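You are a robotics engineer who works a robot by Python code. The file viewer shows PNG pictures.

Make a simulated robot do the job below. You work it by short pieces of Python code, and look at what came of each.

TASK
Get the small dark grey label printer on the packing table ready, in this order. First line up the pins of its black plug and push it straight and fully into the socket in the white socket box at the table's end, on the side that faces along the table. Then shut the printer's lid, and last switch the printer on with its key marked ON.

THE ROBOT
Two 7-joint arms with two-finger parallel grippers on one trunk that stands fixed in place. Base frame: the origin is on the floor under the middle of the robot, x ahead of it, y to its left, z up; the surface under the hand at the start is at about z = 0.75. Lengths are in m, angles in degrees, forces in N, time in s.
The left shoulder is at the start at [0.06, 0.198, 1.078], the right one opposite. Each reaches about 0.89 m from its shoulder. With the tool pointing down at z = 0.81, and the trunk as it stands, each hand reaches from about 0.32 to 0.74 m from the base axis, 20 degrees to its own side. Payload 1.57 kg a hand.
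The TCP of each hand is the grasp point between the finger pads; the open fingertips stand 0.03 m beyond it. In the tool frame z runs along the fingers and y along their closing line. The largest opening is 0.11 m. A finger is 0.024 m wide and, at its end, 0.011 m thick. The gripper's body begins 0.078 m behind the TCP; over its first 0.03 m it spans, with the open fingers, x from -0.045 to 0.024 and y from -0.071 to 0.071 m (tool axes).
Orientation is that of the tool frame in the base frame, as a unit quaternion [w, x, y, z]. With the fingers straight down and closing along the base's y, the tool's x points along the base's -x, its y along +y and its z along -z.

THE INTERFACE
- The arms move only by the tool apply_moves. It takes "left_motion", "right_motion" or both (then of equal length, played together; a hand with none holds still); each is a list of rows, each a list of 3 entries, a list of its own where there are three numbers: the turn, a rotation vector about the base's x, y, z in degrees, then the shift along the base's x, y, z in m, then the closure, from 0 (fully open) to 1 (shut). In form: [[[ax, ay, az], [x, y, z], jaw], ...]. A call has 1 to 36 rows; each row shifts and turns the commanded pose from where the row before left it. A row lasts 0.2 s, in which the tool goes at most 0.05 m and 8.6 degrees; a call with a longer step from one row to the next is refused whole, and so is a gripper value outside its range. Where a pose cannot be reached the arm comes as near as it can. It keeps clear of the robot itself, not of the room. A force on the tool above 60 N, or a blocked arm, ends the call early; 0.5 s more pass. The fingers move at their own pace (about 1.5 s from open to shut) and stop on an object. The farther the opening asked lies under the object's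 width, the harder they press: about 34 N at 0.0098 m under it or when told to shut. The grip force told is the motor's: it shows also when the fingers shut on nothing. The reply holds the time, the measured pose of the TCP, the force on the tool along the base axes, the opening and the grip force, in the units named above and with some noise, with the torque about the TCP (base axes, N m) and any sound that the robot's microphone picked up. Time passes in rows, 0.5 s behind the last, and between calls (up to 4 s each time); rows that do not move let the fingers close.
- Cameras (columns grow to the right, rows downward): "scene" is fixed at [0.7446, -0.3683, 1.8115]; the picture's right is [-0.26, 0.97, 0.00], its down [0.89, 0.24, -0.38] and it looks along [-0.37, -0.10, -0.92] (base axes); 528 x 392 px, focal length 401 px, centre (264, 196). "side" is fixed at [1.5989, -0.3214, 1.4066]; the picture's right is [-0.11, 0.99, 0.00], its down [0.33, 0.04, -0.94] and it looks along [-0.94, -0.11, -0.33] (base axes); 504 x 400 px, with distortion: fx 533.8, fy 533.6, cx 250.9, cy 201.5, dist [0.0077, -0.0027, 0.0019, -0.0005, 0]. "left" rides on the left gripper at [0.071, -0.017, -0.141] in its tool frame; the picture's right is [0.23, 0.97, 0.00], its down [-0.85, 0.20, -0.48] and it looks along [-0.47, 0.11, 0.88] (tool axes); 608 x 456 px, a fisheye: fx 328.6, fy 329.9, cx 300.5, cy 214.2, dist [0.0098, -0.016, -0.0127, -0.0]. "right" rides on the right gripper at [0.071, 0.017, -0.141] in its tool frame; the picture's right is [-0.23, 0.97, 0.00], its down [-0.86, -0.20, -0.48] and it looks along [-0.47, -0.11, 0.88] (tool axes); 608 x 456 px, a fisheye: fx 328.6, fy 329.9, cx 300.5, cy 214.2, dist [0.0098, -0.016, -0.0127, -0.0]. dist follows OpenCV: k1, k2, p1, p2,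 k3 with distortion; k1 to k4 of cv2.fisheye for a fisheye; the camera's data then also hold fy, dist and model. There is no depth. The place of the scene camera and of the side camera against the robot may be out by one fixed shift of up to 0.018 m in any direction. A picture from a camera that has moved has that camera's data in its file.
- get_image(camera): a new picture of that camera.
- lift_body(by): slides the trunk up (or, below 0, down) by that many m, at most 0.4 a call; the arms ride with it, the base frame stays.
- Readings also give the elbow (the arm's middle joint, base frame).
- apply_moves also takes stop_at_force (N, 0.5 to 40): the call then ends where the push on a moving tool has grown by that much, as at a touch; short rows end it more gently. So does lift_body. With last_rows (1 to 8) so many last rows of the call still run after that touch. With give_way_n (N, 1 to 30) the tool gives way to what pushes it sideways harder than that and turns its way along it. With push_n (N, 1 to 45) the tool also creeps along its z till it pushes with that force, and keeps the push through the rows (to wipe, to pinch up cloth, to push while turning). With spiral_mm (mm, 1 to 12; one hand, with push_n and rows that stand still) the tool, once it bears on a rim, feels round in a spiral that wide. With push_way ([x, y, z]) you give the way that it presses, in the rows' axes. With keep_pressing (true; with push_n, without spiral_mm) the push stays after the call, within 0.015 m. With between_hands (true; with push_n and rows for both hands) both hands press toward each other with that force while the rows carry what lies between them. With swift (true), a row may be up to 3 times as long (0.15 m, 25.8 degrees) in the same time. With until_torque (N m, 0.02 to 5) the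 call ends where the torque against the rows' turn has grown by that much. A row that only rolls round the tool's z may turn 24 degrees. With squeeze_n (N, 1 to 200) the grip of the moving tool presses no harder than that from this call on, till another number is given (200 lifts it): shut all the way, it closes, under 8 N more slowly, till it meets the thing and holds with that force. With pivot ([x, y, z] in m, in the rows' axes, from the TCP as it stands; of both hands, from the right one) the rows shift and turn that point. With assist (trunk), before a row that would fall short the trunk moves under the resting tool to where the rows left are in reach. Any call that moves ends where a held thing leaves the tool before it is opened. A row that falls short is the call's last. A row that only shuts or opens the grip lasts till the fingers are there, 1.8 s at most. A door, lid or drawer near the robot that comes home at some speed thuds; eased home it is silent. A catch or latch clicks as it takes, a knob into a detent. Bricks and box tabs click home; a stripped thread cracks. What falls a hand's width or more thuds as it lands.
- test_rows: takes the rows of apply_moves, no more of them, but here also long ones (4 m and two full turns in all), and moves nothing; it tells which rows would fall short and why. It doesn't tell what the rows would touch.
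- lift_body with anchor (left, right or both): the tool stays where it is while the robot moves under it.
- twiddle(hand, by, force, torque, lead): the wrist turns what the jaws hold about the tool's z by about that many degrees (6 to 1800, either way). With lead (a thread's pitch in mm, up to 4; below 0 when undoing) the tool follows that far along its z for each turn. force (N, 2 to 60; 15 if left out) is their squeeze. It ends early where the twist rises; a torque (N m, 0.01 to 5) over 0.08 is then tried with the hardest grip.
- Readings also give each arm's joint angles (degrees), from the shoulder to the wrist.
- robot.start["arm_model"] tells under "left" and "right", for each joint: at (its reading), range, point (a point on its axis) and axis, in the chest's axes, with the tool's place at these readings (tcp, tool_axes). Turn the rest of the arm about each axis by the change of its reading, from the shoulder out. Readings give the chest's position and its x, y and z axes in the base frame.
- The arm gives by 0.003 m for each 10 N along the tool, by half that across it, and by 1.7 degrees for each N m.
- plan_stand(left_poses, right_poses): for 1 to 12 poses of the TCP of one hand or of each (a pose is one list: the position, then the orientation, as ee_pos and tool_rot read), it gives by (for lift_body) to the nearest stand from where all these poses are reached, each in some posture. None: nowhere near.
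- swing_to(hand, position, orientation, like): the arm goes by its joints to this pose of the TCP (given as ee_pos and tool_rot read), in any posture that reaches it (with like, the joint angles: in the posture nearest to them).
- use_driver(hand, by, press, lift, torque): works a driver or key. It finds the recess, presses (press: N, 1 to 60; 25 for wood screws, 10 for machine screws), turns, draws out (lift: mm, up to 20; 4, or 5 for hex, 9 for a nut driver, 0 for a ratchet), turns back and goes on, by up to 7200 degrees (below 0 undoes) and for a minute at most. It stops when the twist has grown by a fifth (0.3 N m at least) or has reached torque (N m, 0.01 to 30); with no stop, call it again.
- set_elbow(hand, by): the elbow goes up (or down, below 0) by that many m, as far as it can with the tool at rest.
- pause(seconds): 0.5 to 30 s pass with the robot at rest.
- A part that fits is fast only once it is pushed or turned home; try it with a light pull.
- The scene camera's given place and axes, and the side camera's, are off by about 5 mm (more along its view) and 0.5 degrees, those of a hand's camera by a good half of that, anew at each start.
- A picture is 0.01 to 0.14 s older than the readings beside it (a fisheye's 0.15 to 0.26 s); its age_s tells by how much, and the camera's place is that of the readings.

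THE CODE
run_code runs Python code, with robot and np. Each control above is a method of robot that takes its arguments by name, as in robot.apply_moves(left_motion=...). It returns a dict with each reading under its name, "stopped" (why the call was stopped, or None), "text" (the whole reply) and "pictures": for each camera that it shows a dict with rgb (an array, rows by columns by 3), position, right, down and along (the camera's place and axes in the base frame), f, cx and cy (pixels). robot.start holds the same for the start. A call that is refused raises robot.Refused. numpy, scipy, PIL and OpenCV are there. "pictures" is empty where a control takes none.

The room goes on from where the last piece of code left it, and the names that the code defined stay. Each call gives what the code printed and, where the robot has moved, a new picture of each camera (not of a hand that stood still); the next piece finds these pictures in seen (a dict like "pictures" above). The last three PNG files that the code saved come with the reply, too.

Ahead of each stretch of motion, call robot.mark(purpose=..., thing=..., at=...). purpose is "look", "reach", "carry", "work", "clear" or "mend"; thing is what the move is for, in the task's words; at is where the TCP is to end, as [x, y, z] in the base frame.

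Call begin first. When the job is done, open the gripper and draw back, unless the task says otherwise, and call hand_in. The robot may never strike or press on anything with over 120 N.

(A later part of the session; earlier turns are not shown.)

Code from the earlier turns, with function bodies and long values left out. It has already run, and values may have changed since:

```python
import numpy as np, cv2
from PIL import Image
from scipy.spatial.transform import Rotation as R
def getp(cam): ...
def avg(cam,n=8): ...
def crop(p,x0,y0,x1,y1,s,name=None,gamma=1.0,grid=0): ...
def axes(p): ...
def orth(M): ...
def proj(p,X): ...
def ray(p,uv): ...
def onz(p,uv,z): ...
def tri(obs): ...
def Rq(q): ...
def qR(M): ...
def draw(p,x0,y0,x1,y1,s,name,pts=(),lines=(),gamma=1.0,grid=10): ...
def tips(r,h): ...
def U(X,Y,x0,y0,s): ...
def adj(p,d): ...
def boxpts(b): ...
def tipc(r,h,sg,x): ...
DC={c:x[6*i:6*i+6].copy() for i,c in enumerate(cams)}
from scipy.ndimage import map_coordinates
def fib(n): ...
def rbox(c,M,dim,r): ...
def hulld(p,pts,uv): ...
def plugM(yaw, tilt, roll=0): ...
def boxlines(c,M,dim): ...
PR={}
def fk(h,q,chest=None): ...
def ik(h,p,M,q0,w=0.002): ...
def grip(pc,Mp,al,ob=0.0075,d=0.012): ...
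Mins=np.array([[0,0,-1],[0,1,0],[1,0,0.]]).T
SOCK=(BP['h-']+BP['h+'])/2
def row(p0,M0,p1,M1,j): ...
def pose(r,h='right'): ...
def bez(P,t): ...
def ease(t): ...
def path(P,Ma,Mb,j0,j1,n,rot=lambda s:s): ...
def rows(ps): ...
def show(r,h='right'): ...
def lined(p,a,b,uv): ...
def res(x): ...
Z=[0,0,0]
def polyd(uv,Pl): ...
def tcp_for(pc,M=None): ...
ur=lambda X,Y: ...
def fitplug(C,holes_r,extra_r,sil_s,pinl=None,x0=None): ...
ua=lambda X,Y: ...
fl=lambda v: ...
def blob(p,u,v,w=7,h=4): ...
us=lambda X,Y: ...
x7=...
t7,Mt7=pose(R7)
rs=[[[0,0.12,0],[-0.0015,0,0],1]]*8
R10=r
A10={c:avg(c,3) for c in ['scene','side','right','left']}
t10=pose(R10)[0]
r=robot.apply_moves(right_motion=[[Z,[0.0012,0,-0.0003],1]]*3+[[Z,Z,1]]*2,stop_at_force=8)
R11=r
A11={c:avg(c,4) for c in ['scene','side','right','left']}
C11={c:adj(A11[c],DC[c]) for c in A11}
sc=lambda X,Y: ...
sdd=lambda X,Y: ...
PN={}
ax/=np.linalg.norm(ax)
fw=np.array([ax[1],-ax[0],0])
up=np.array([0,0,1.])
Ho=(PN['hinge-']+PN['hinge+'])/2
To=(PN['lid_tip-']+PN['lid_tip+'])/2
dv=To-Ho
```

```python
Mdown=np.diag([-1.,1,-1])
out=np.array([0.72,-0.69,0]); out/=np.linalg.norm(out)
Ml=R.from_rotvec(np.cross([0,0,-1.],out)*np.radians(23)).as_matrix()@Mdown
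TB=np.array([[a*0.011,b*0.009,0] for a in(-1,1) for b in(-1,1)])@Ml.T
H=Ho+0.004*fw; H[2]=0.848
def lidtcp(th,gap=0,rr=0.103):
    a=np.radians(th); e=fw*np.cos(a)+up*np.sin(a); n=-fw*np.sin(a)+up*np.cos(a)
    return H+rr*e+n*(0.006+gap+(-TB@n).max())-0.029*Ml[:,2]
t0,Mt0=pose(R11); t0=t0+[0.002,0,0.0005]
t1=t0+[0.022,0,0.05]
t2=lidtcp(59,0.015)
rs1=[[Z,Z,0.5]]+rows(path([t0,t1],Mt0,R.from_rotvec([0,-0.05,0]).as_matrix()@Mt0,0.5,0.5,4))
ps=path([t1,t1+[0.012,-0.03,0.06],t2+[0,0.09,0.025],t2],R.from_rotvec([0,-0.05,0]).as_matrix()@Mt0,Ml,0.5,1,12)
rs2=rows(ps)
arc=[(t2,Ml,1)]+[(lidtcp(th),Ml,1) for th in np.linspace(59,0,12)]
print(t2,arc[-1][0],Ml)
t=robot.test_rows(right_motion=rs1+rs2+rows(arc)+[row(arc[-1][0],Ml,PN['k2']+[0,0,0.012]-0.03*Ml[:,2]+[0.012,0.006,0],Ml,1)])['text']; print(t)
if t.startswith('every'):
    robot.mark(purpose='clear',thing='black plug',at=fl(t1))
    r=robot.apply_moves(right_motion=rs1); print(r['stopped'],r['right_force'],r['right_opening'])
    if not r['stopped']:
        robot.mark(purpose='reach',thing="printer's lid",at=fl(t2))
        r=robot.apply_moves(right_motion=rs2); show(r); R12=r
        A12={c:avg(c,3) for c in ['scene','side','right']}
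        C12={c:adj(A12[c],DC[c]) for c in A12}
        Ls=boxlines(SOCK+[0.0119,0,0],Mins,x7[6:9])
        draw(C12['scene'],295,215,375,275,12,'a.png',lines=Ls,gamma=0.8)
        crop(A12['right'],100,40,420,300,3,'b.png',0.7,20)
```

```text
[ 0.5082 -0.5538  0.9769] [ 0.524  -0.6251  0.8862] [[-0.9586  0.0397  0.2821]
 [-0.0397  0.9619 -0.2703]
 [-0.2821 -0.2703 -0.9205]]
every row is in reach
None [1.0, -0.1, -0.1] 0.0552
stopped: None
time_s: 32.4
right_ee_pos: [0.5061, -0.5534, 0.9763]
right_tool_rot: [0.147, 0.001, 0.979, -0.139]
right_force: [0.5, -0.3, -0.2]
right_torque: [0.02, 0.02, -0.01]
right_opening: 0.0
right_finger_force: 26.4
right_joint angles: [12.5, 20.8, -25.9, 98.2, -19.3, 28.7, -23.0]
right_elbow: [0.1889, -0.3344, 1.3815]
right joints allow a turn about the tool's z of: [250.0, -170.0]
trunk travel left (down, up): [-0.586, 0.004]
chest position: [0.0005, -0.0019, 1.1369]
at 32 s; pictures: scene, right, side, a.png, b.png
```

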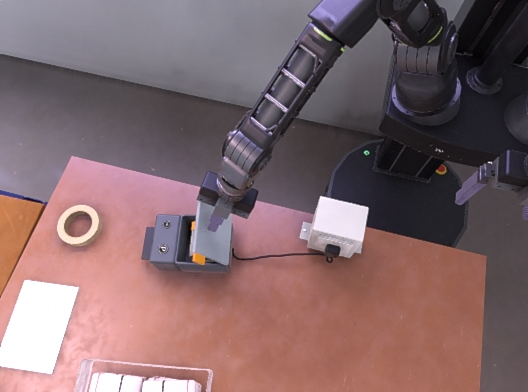

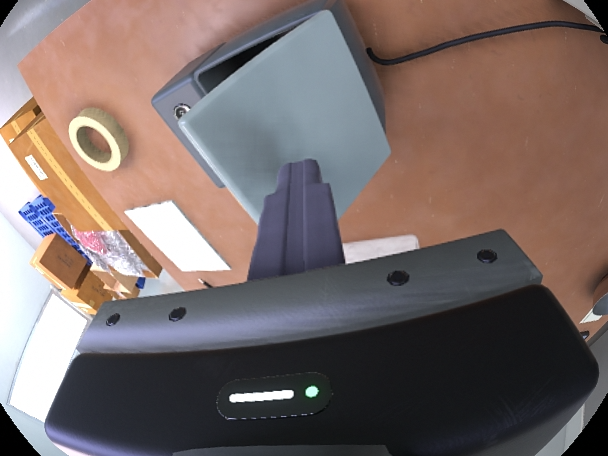

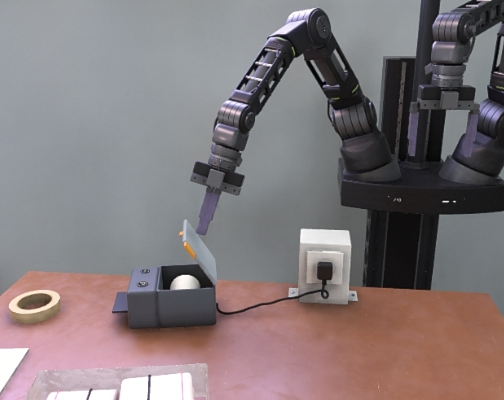

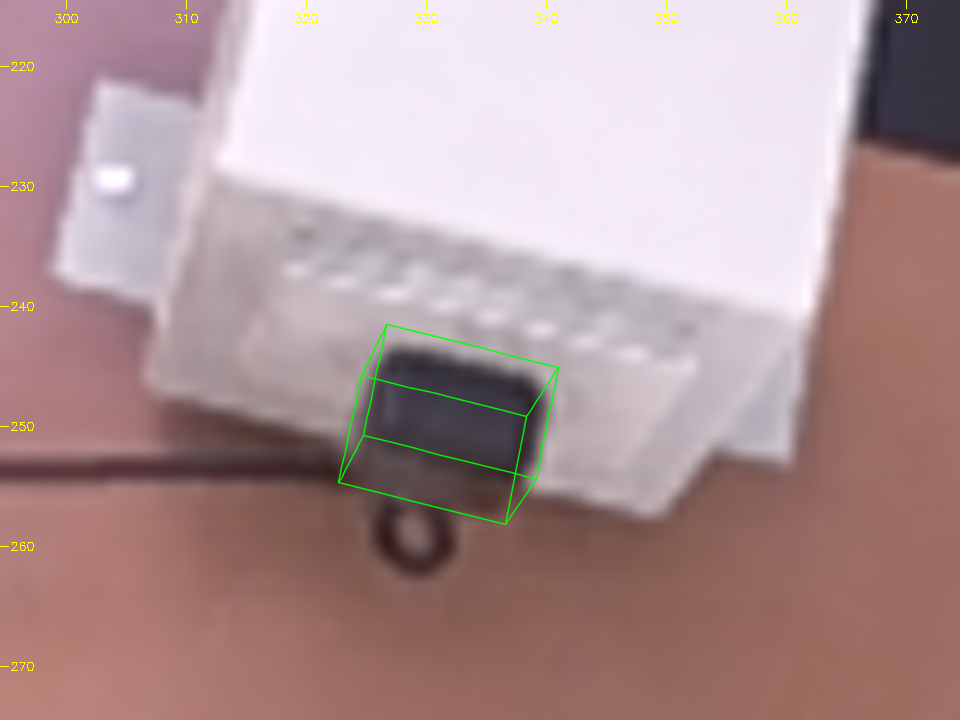

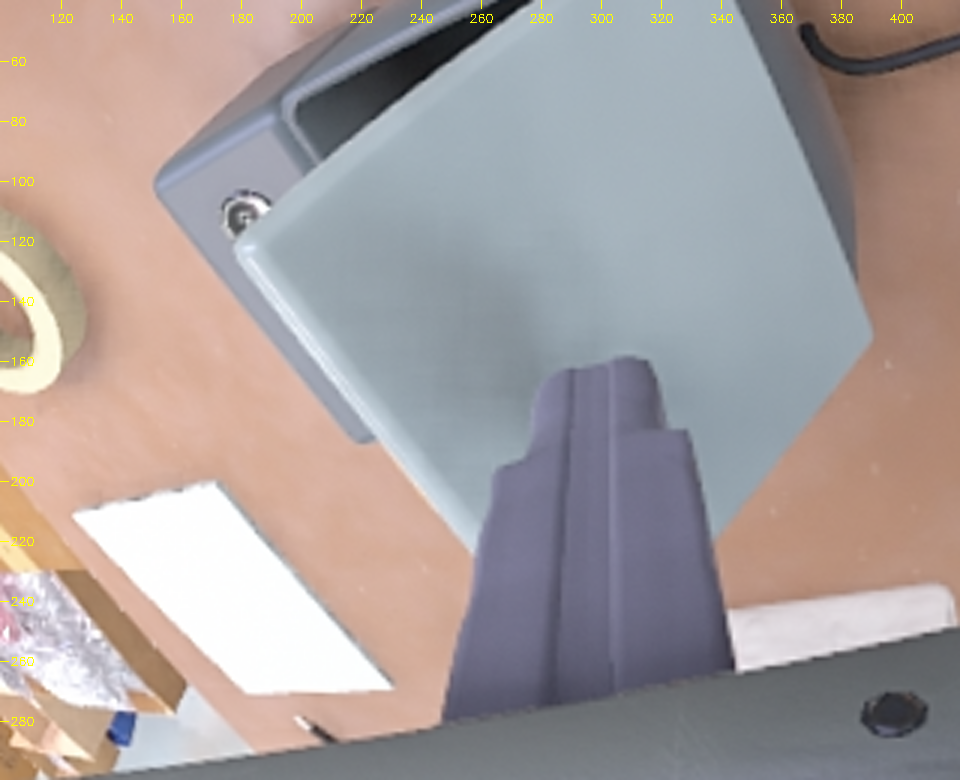

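```python
t0,Mt0=pose(R12)
arc=[(t0,Ml,1)]+[(lidtcp(th),Ml,1) for th in np.linspace(59,0,13)]
arc+=[(arc[-1][0]+[0,0,-0.002*i],Ml,1) for i in range(1,6)]
robot.mark(purpose='work',thing="printer's lid",at=fl(lidtcp(0)))
r=robot.apply_moves(right_motion=rows(arc),stop_at_force=10); show(r); R13=r; print(lidtcp(0))
A13={c:avg(c,4) for c in ['scene','side','right']}
C13={c:adj(A13[c],DC[c]) for c in A13}
crop(A13['side'],100,220,235,335,8,'a.png',0.8,5)
kk=proj(C13['right'],np.array([PN['k1'],PN['k2']])); print(kk)
u,v=kk.mean(0).astype(int)
crop(A13['right'],max(u-80,0),max(v-80,0),u+80,v+80,7,'b.png',0.8,10);
```

```text
stopped: stopped in row 15 (right hand): the force on the tool changed by as much as was asked; the commanded pose now lies on the row's line, as far along as the tool got
time_s: 38.3
right_ee_pos: [0.524, -0.6243, 0.8886]
right_tool_rot: [0.146, 0.0, 0.98, -0.136]
right_force: [-2.6, 2.4, 5.0]
right_torque: [0.09, 0.09, 0.01]
right_opening: 0.0
right_finger_force: 26.3
right_joint angles: [29.4, 37.6, -17.4, 81.6, -9.6, 25.5, -35.6]
right_elbow: [0.2406, -0.3837, 1.3118]
right joints allow a turn about the tool's z of: [250.0, -170.0]
trunk travel left (down, up): [-0.586, 0.004]
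chest position: [0.0001, -0.0015, 1.1368]
heard: click
stopped in row 15 (right hand): the force on the tool changed by as much as was asked; the commanded pose now lies on the row's line, as far along as the tool got
[ 0.524  -0.6251  0.8862]
[[197.592  146.1848]
 [251.0835 212.8316]]
at 38 s; pictures: scene, right, side, a.png, b.png
```

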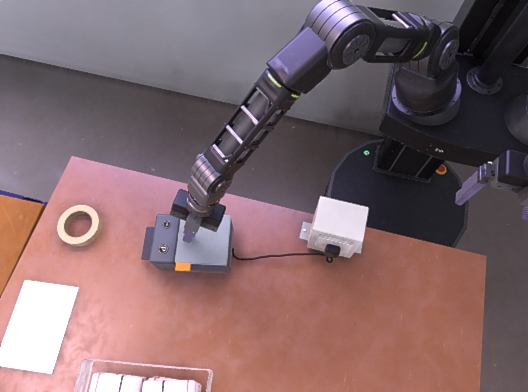

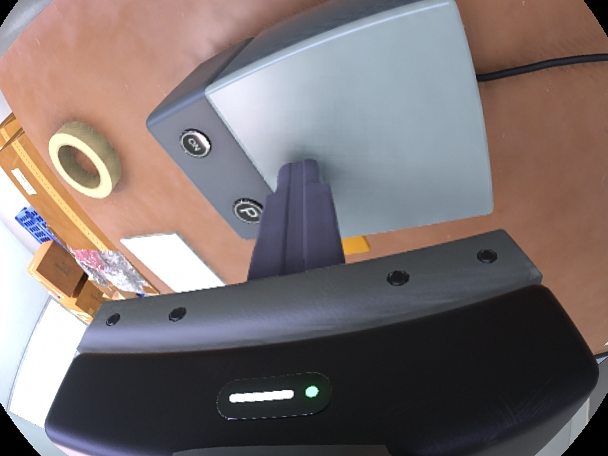

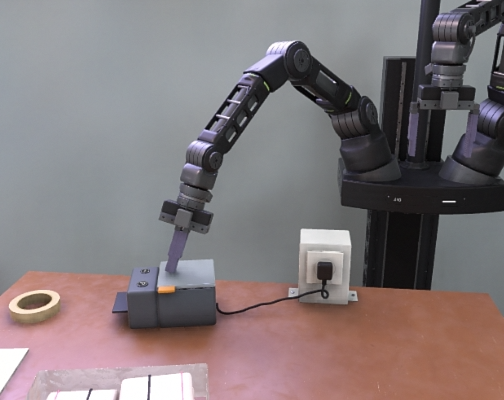

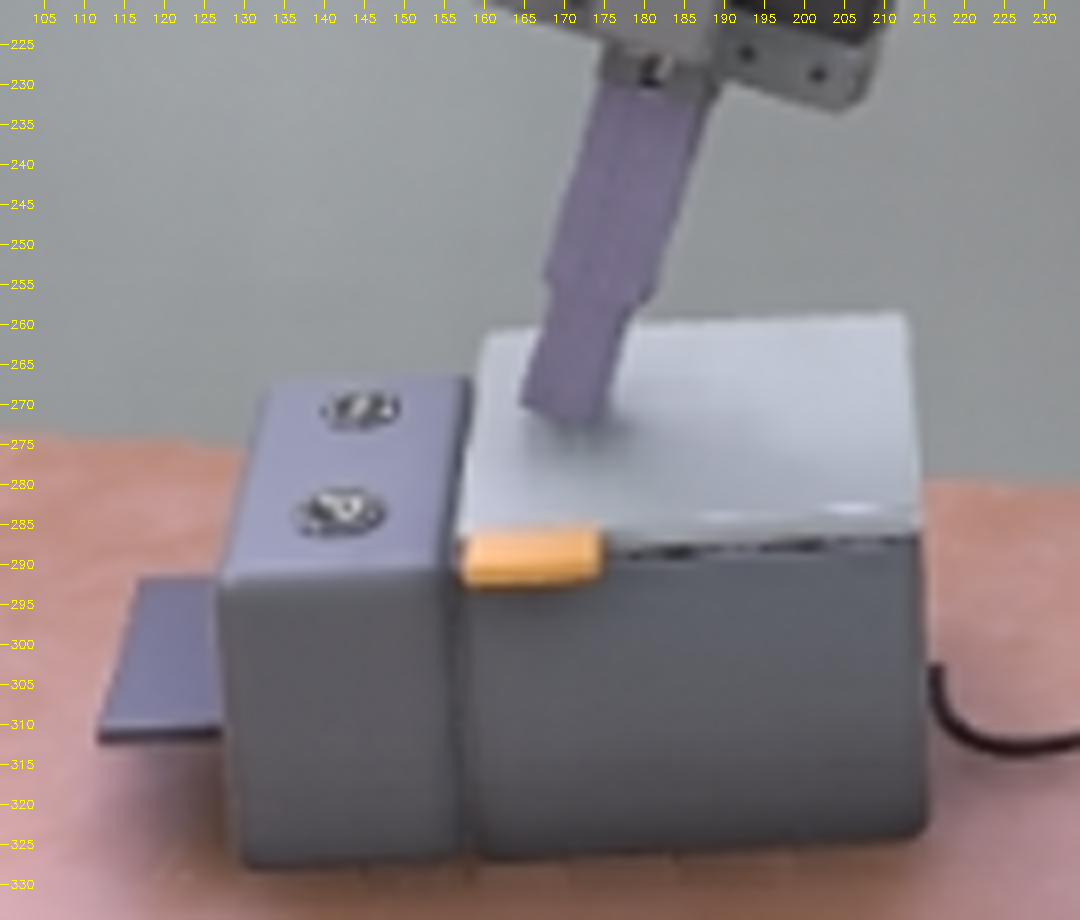

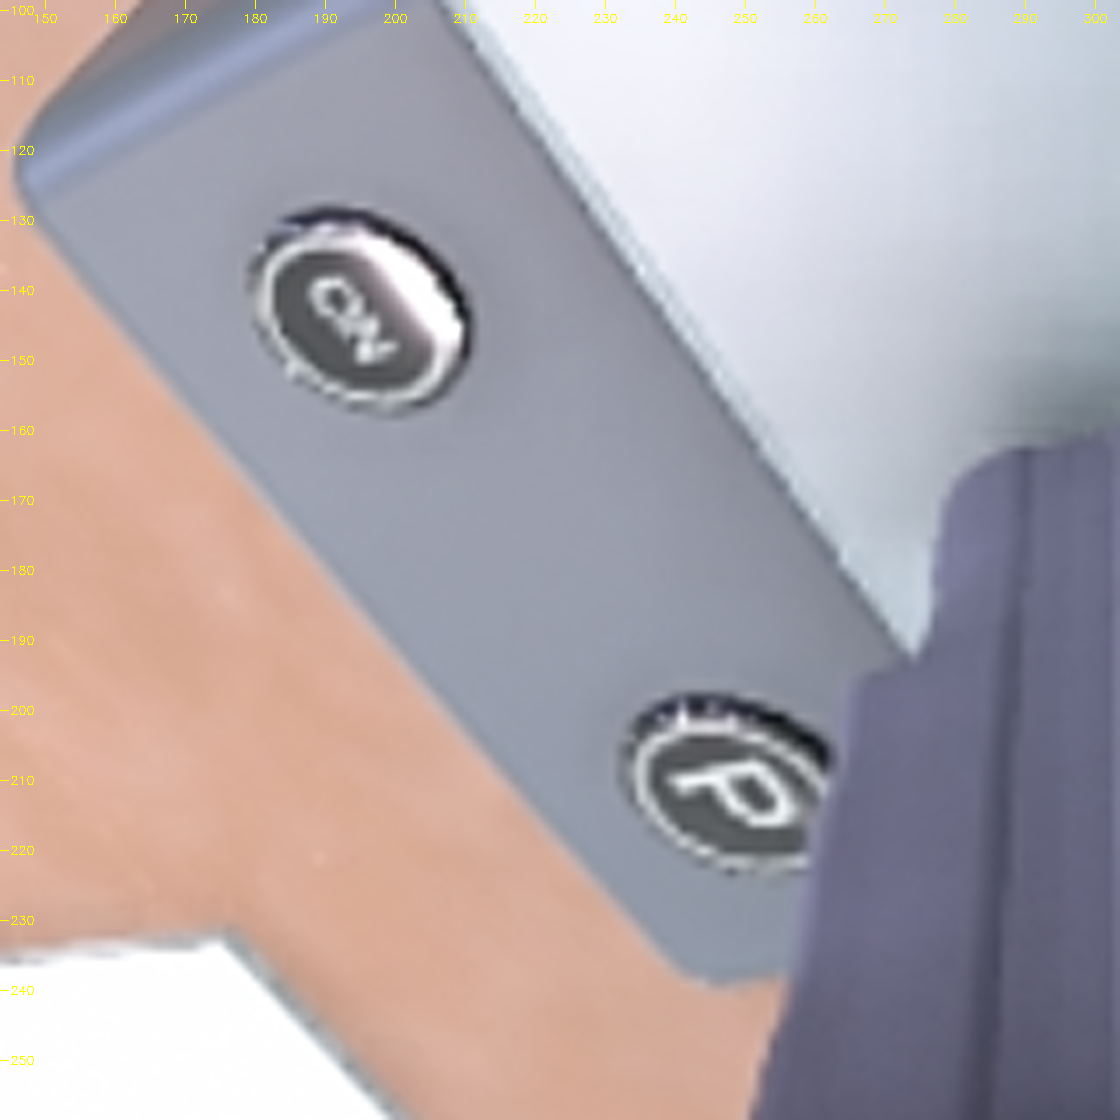

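```python
K,e=tri([(C13['right'],U(352,322,144,99,7)),(C12['right'],U(246,217,100,40,3)),sc(367,344),sdd(361,489)]); print(K,e)
corner=np.array([0.0105,0.007,0.028])
tk=K-Ml@corner
t0,Mt0=pose(R13); t1=tk+[0,0,0.012]
rs=rows(path([t0,t0+[0,-0.005,0.025],t1+[0,0,0.025],t1],Mt0,Ml,1,1,7))
robot.mark(purpose='reach',thing='key marked ON',at=fl(t1))
r=robot.apply_moves(right_motion=rs); show(r); R14=r; print(t1)
A14={c:avg(c,4) for c in ['scene','side','right']}
C14={c:adj(A14[c],DC[c]) for c in A14}
t,M=pose(r); cp=t+M@corner
draw(C14['side'],100,220,235,335,8,'a.png',[cp,K],gamma=0.8)
draw(C14['right'],240,90,380,220,7,'b.png',[cp,K],lines=[(cp,cp-[0,0,0.012])],gamma=0.8);
```

```text
[ 0.5053 -0.7006  0.8462] [-0.6551 -1.1245  1.7139  1.7593 -0.3459 -1.2045 -0.5393 -0.6389]
stopped: None
time_s: 40.7
right_ee_pos: [0.5105, -0.7016, 0.8886]
right_tool_rot: [0.147, 0.001, 0.979, -0.138]
right_force: [0.2, 0.0, 0.0]
right_torque: [-0.01, 0.02, -0.03]
right_opening: 0.0
right_finger_force: 26.5
right_joint angles: [41.4, 42.9, -11.0, 66.8, -5.2, 32.4, -46.6]
right_elbow: [0.2346, -0.4199, 1.2722]
right joints allow a turn about the tool's z of: [250.0, -150.0]
trunk travel left (down, up): [-0.586, 0.004]
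chest position: [0.0016, -0.0025, 1.1386]
[ 0.5072 -0.6994  0.8889]
at 41 s; pictures: scene, right, side, a.png, b.png
```

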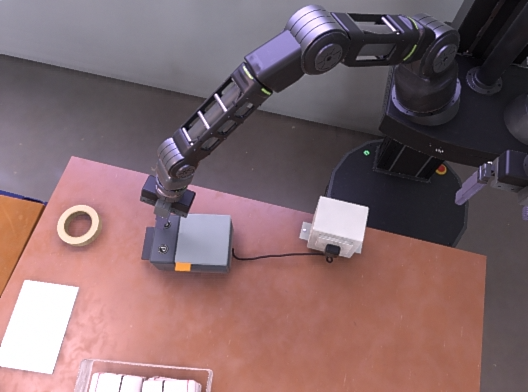

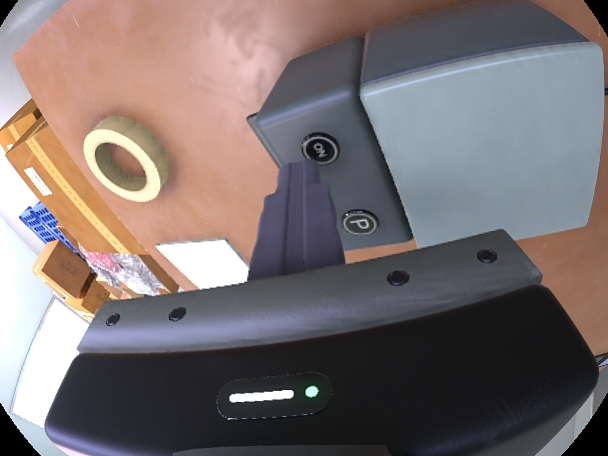

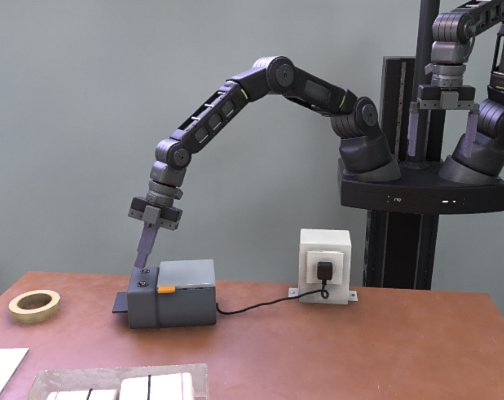

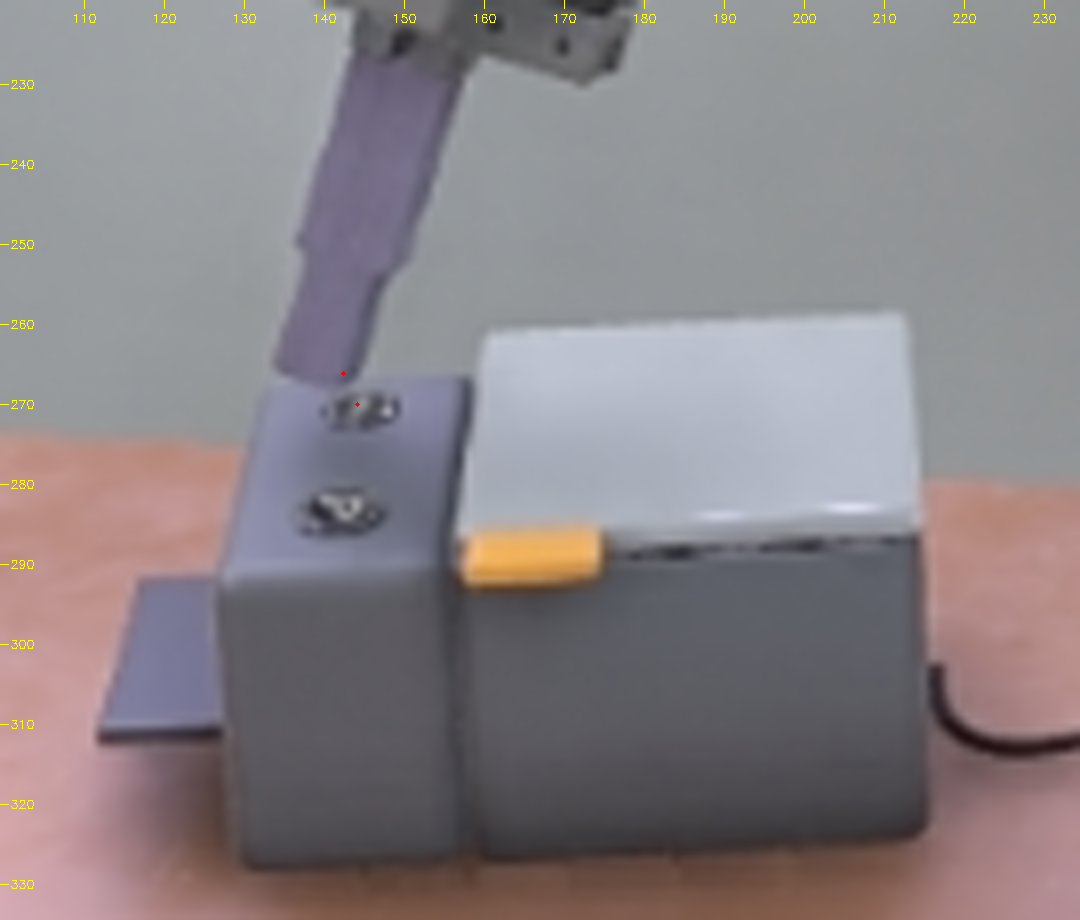

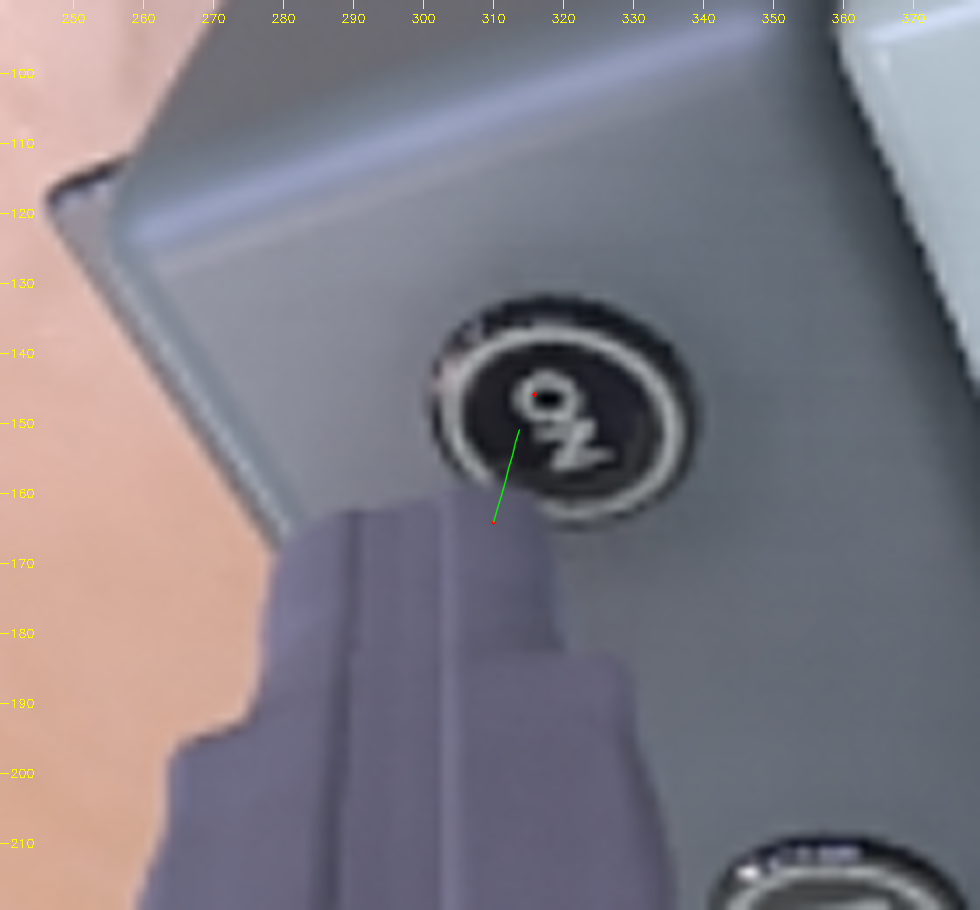

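```python
cam=C14['right']
K2=onz(cam,U(562,422,240,90,7),0.8465)
dr=ray(cam,np.array([310.5,160.5])); cp2=cam['position']+dr*np.linalg.norm(cp-cam['position'])
dd=K2-0.002*out-cp2; print(K2,cp2,dd)
rs=[[Z,fl([dd[0]*.6,dd[1]*.6,-0.002]),1],[Z,fl([dd[0]*.4,dd[1]*.4,-0.003]),1]]+[[Z,[0,0,-0.002],1]]*9+[[Z,[0,0,0.008],1],[Z,[0,0,0.016],1]]
robot.mark(purpose='work',thing='key marked ON',at=fl(pose(R14)[0]+dd-[0,0,0.002]))
r=robot.apply_moves(right_motion=rs,stop_at_force=8,last_rows=2); show(r); R15=r
A15={c:avg(c,4) for c in ['scene','side','right']}
crop(A15['side'],100,220,235,335,8,'a.png',0.8,5)
crop(A15['right'],230,60,430,250,5,'b.png',0.8,10);
```

```text
[ 0.5081 -0.6989  0.8465] [ 0.5074 -0.7024  0.8567] [-0.0007  0.0049 -0.0102]
stopped: None
time_s: 43.6
right_ee_pos: [0.5085, -0.6955, 0.9019]
right_tool_rot: [0.147, 0.0, 0.979, -0.138]
right_force: [-0.2, 0.0, -0.3]
right_torque: [0.0, 0.02, 0.01]
right_opening: 0.0
right_finger_force: 26.4
right_joint angles: [40.4, 40.7, -11.5, 68.9, -5.7, 32.6, -46.0]
right_elbow: [0.2294, -0.4129, 1.2827]
right joints allow a turn about the tool's z of: [250.0, -150.0]
a touch in row 8; it went on from row 12
trunk travel left (down, up): [-0.586, 0.004]
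chest position: [0.0015, -0.0024, 1.1386]
heard: click
at 44 s; pictures: scene, right, side, a.png, b.png
```

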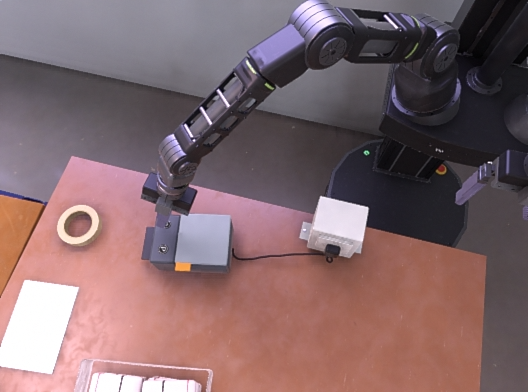

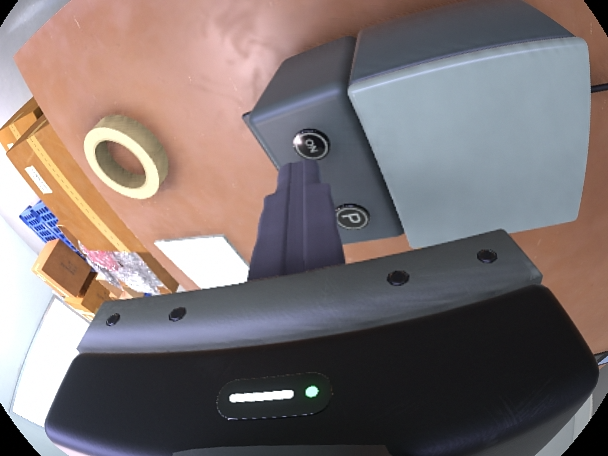

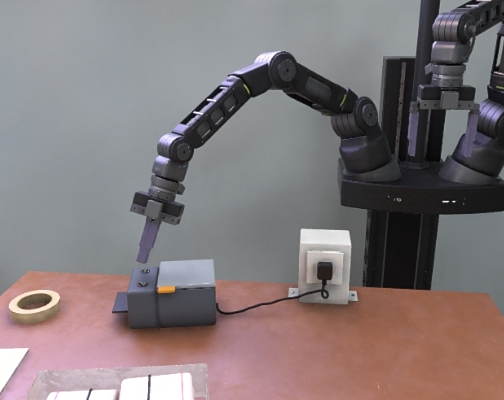

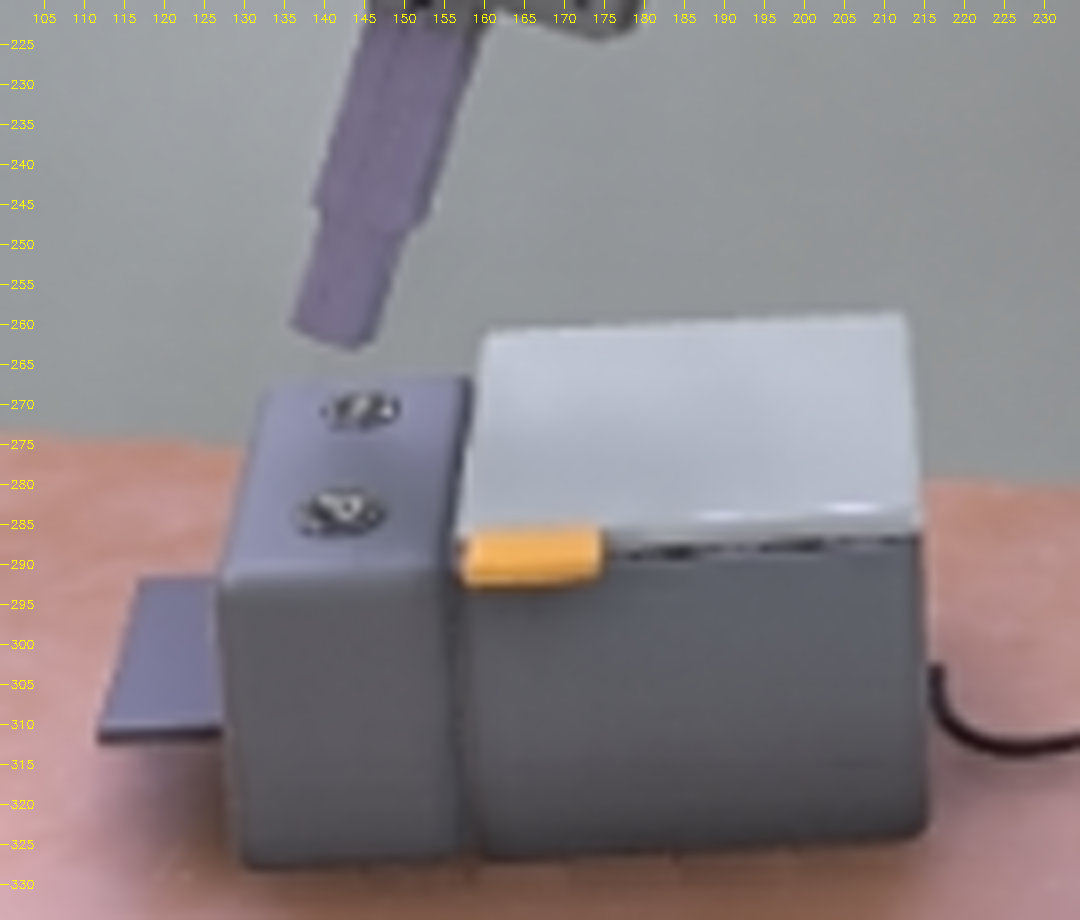

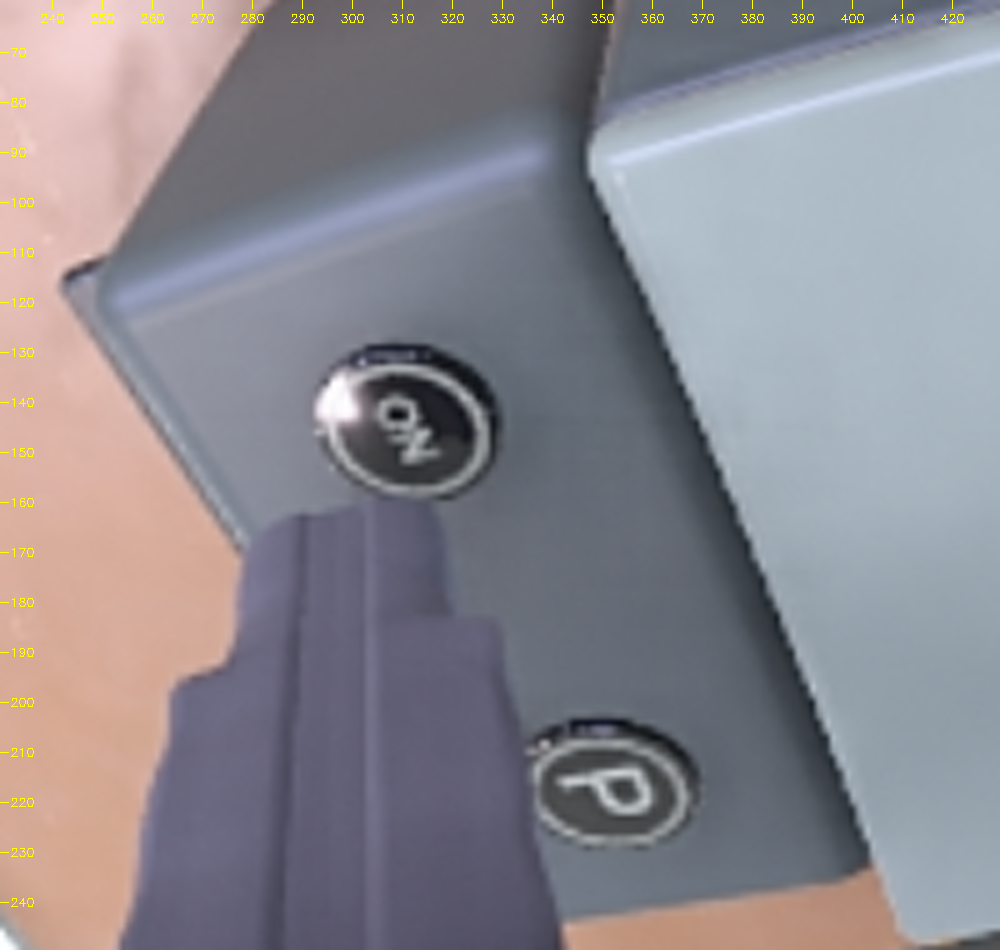

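```python
A16={c:avg(c,6) for c in ['scene','side','right']}
def pair(c,box,s,name):
    a=crop(A13[c],*box,s,None,0.8); b=crop(A16[c],*box,s,None,0.8)
    d=np.clip(128+4*(b.astype(float)-a),0,255).astype(np.uint8)
    Image.fromarray(np.hstack([a,b,d])).save(name)
pair('scene',(130,205,245,285),4,'a.png'); pair('side',(100,250,225,335),4,'b.png')
crop(A16['right'],150,0,608,280,2,'c.png',0.8,0);
```

```text
at 44 s; pictures: a.png, b.png, c.png
```

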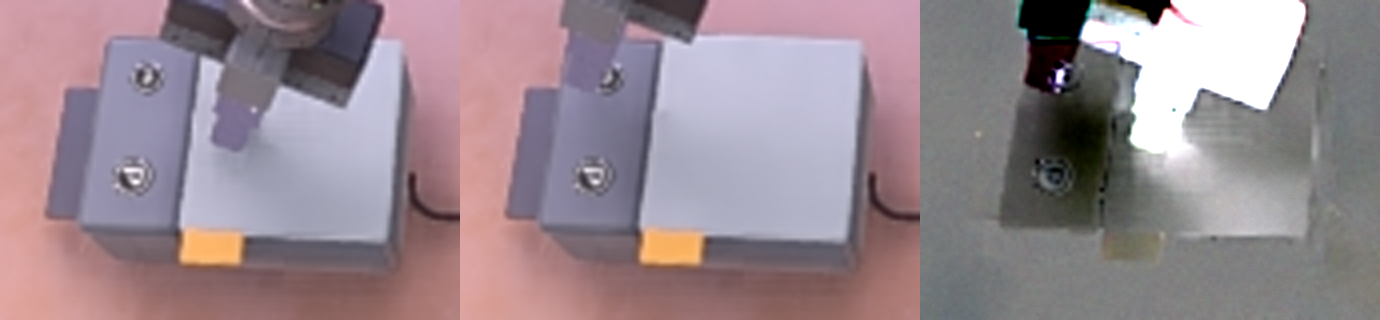

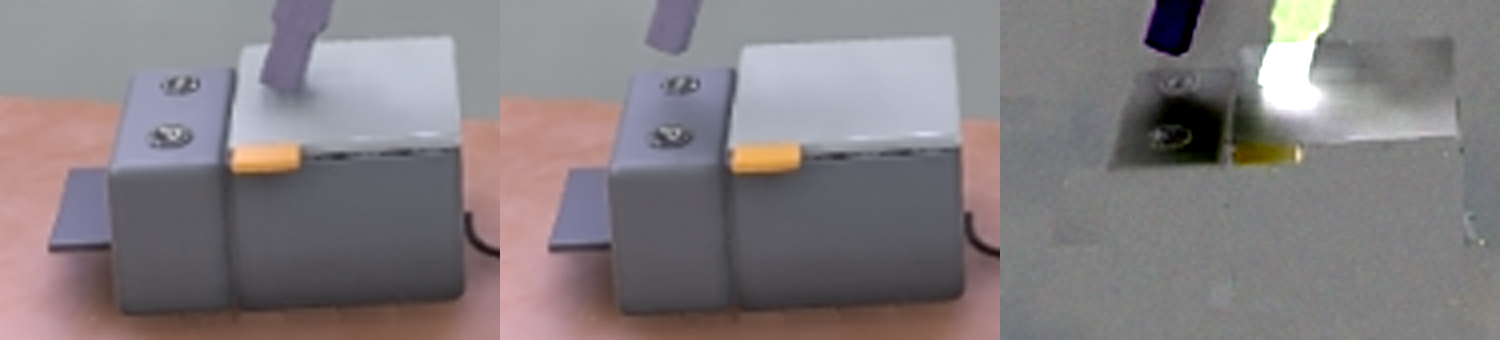

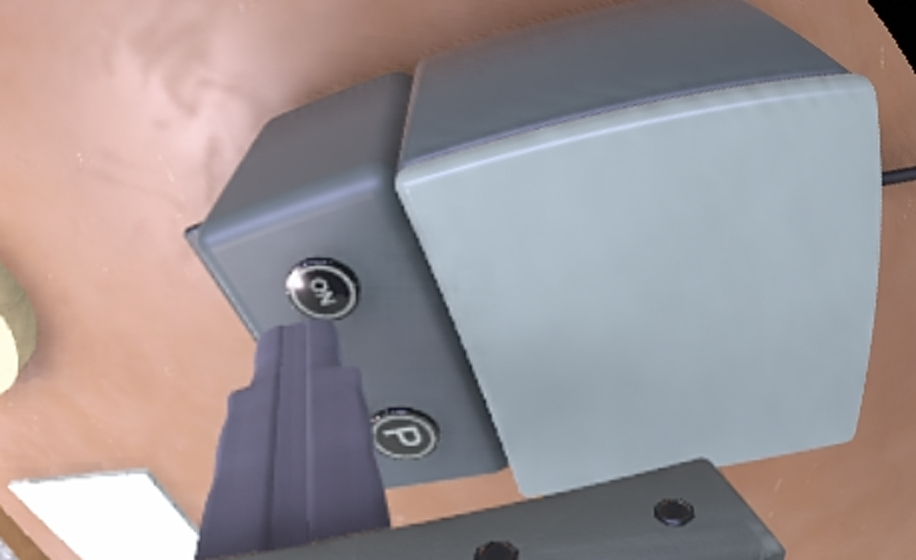

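```python
t0,Mt0=pose(R15); sh=np.array([0.0605,-0.2,1.139])
cR=orth(axes(A16['right']))@Mt0
FF=np.array([[*(Ho+0.197*fw+a*ax)[:2],z] for a in(-0.06,0.06) for z in(0.785,0.84)])
rng=np.random.default_rng(0); best=[]
for i in range(60000):
    t=np.array([rng.uniform(.30,.48),rng.uniform(-.86,-.68),rng.uniform(.94,1.0)])
    rv=np.radians([rng.uniform(-25,25),rng.uniform(-25,25),rng.uniform(0,75)]); M=R.from_rotvec(rv).as_matrix()@Mt0
    if np.linalg.norm(t-0.243*M[:,2]-sh)>0.605: continue
    c=dict(A16['right']); c['position']=t+M@[.071,.017,-.141]; c['right'],c['down'],c['along']=cR@M.T
    v=c['position']-FF.mean(0); ang=np.degrees(np.arcsin(v@fw/np.linalg.norm(v)))
    if ang<7: continue
    uv=proj(c,FF)
    if uv[:,1].min()<15 or uv[:,0].max()>560 or ((uv[:,0]>385)&(uv[:,1]>130)).any(): continue
    best.append((min(ang,12)-25*np.linalg.norm(t-t0)-2*np.linalg.norm(rv),ang,t,rv,uv.mean(0)))
best.sort(key=lambda b:-b[0])
for b in best[:5]: print(b)
_,_,te,rv,_=best[0]; Me=R.from_rotvec(rv).as_matrix()@Mt0
rs=rows(path([t0,t0+[-0.01,-0.01,0.05],te],Mt0,Me,1,0,11))
print(robot.test_rows(right_motion=rs)['text'],max(np.linalg.norm(a[0]) for a in rs))
```

```text
(np.float64(4.067350842625396), np.float64(9.169772413012256), array([ 0.4505, -0.7674,  0.9434]), array([-0.412 , -0.0402,  1.2165]), array([324.2481, 180.6789]))
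(np.float64(4.031222187349335), np.float64(9.180206581052213), array([ 0.4605, -0.7592,  0.9636]), array([-0.4346, -0.1519,  1.2309]), array([348.9088, 148.0061]))
(np.float64(3.866500856092999), np.float64(8.705482470042702), array([ 0.4641, -0.7546,  0.9587]), array([-0.4081, -0.2635,  1.1563]), array([359.0206, 130.3765]))
(np.float64(3.7107564932981907), np.float64(9.463213327588823), array([ 0.4211, -0.7799,  0.9487]), array([-0.4354, -0.2013,  1.1522]), array([333.6224, 173.5341]))
(np.float64(3.5639940523604987), np.float64(7.959017151542751), array([ 0.4778, -0.7311,  0.9492]), array([-0.3996, -0.2119,  1.2867]), array([341.4022, 113.9138]))
every row is in reach 8.850554838990229
at 44 s; pictures: scene, side
```

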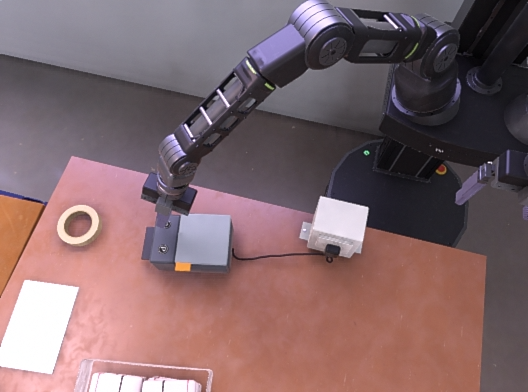

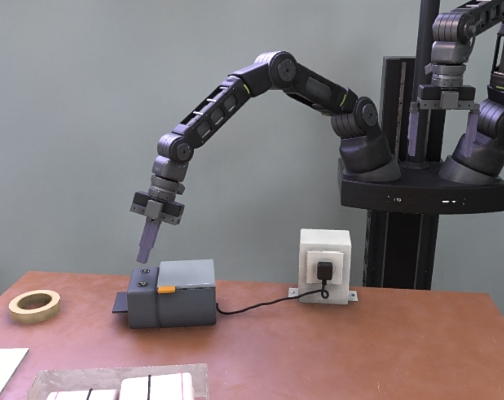

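```python
te=np.array([0.43,-0.785,0.97]); Me=R.from_rotvec([-0.42,-0.03,1.2]).as_matrix()@Mt0
print(np.linalg.norm(te-0.243*Me[:,2]-sh))
rs=rows(path([t0,t0+[-0.012,-0.012,0.06],te],Mt0,Me,1,0,12))
t=robot.test_rows(right_motion=rs)['text']; print(t)
if t.startswith('every'):
    robot.mark(purpose='clear',thing='label printer',at=fl(te))
    r=robot.apply_moves(right_motion=rs); show(r); R17=r
    A17={c:avg(c,4) for c in ['scene','side','right','left']}
    C17={c:adj(A17[c],DC[c]) for c in A17}
    u,v=proj(C17['right'],FF).mean(0).astype(int)
    crop(A17['right'],u-90,v-70,u+90,v+80,6,'a.png',0.7,10)
    draw(C17['side'],290,235,362,310,10,'b.png',lines=Ls,gamma=0.8)
    draw(C17['scene'],295,215,375,275,10,'c.png',lines=Ls,gamma=0.8)
```

```text
0.6082832583814535
every row is in reach
stopped: None
time_s: 46.6
right_ee_pos: [0.4291, -0.7873, 0.9693]
right_tool_rot: [0.212, -0.578, 0.757, -0.22]
right_force: [-0.2, -0.5, 0.9]
right_torque: [0.0, -0.02, 0.02]
right_opening: 0.11
right_finger_force: 0.1
right_joint angles: [81.2, 44.1, 31.4, 52.6, 0.2, 49.7, -146.3]
right_elbow: [0.1164, -0.4842, 1.2464]
right joints allow a turn about the tool's z of: [340.0, -30.0]
trunk travel left (down, up): [-0.586, 0.004]
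chest position: [0.0012, -0.0029, 1.1386]
at 47 s; pictures: scene, right, side, a.png, b.png, c.png
```

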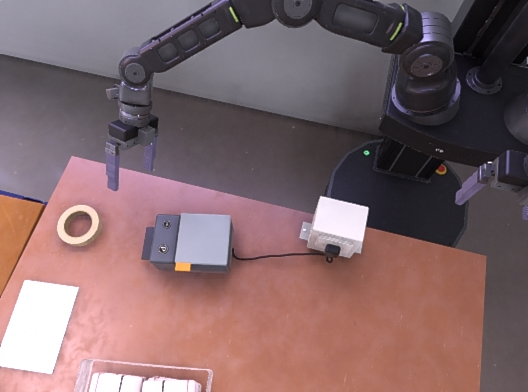

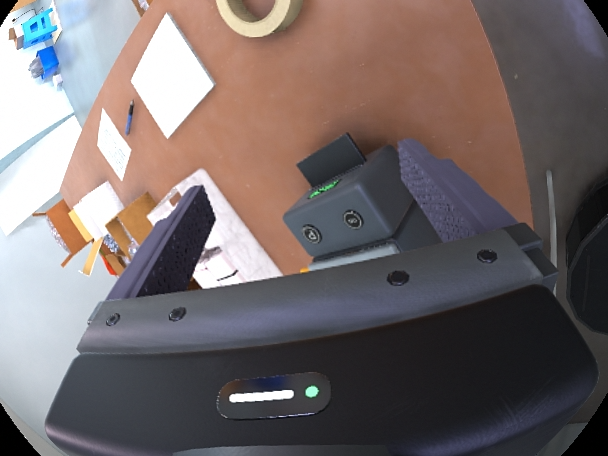

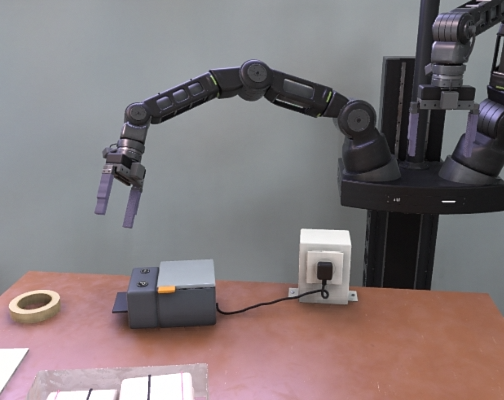

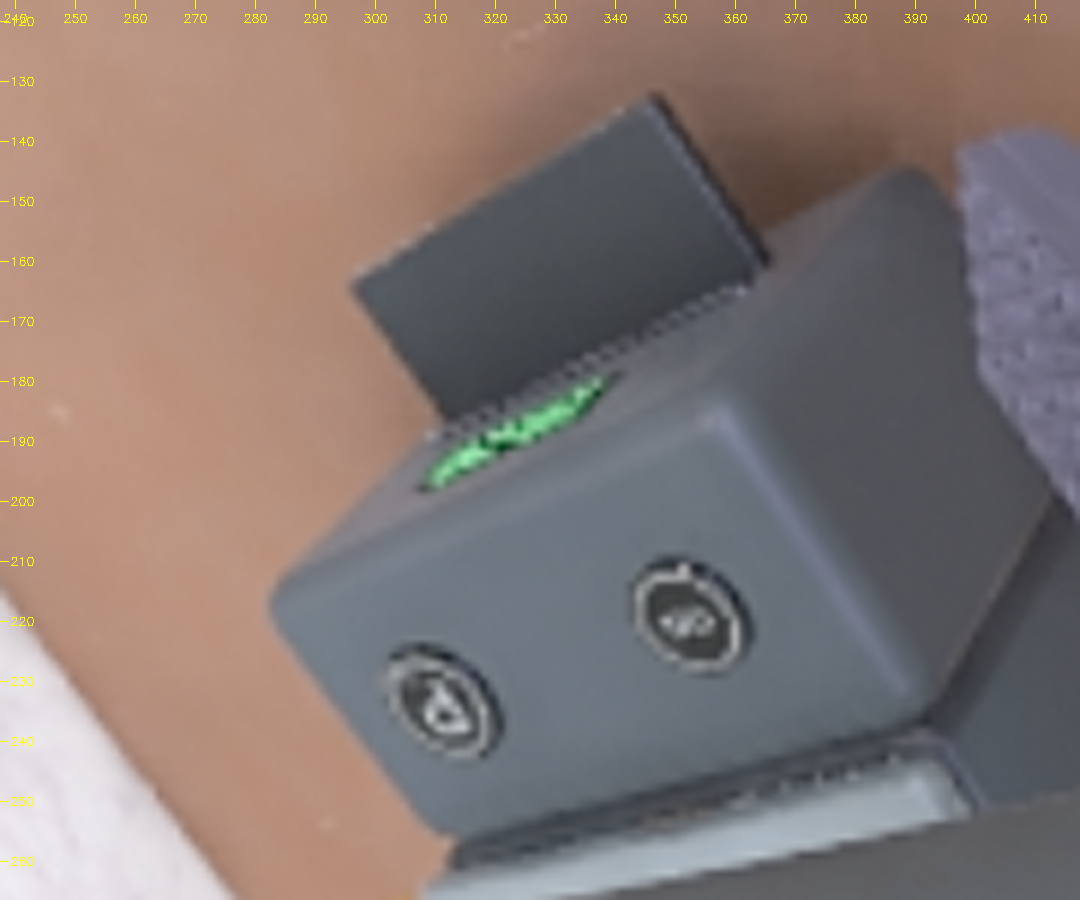

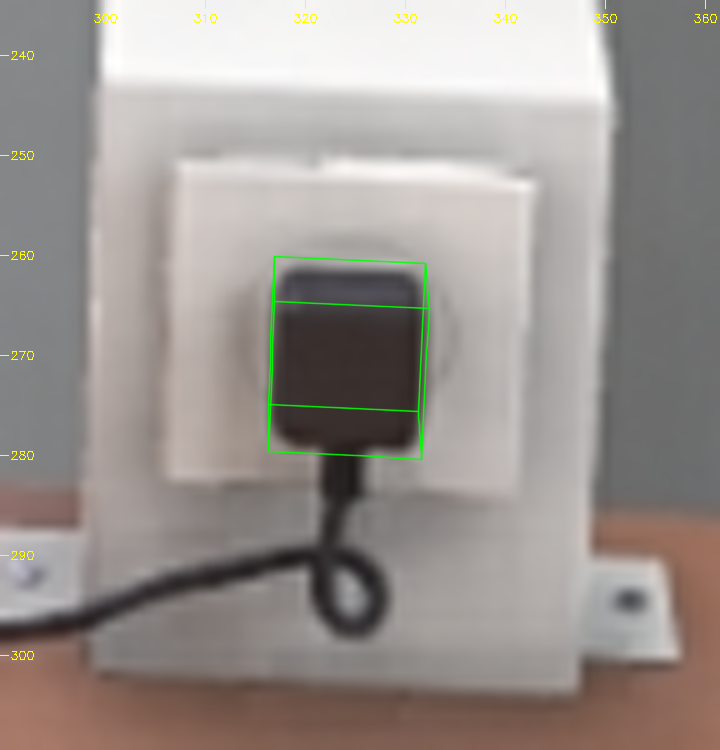

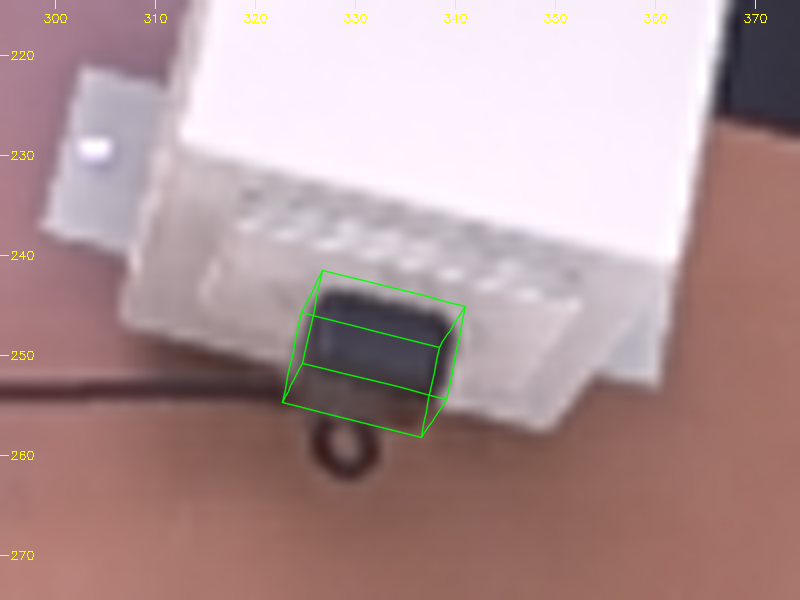

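```python
cam=C17['right']; 
dc=ray(cam,np.array([323.5,188.3])); Xc=cam['position']+dc*((0.197-(cam['position']-Ho)@fw)/(dc@fw)); print(Xc)
aa,zz=np.meshgrid(np.linspace(-0.045,0.045,720),np.linspace(0.025,-0.025,300))
uv=proj(cam,Xc+aa.reshape(-1,1)*ax+zz.reshape(-1,1)*up)
im=np.stack([map_coordinates(cam['rgb'][...,k],[uv[:,1],uv[:,0]],order=3).reshape(aa.shape) for k in range(3)],-1)
Image.fromarray(np.clip(im,0,255).astype(np.uint8)).save('a.png')
```

```text
[ 0.5596 -0.7191  0.8066]
at 47 s; pictures: a.png
```

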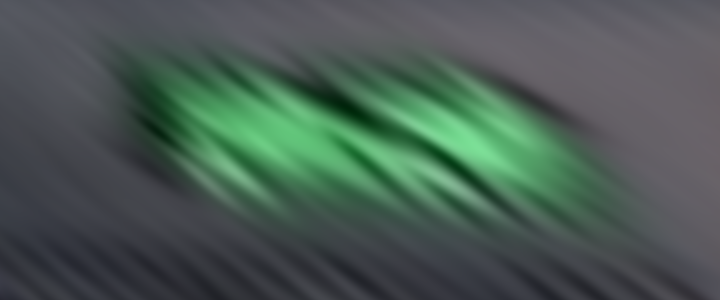

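Request:
hand_in()

```text
Handed in.
```

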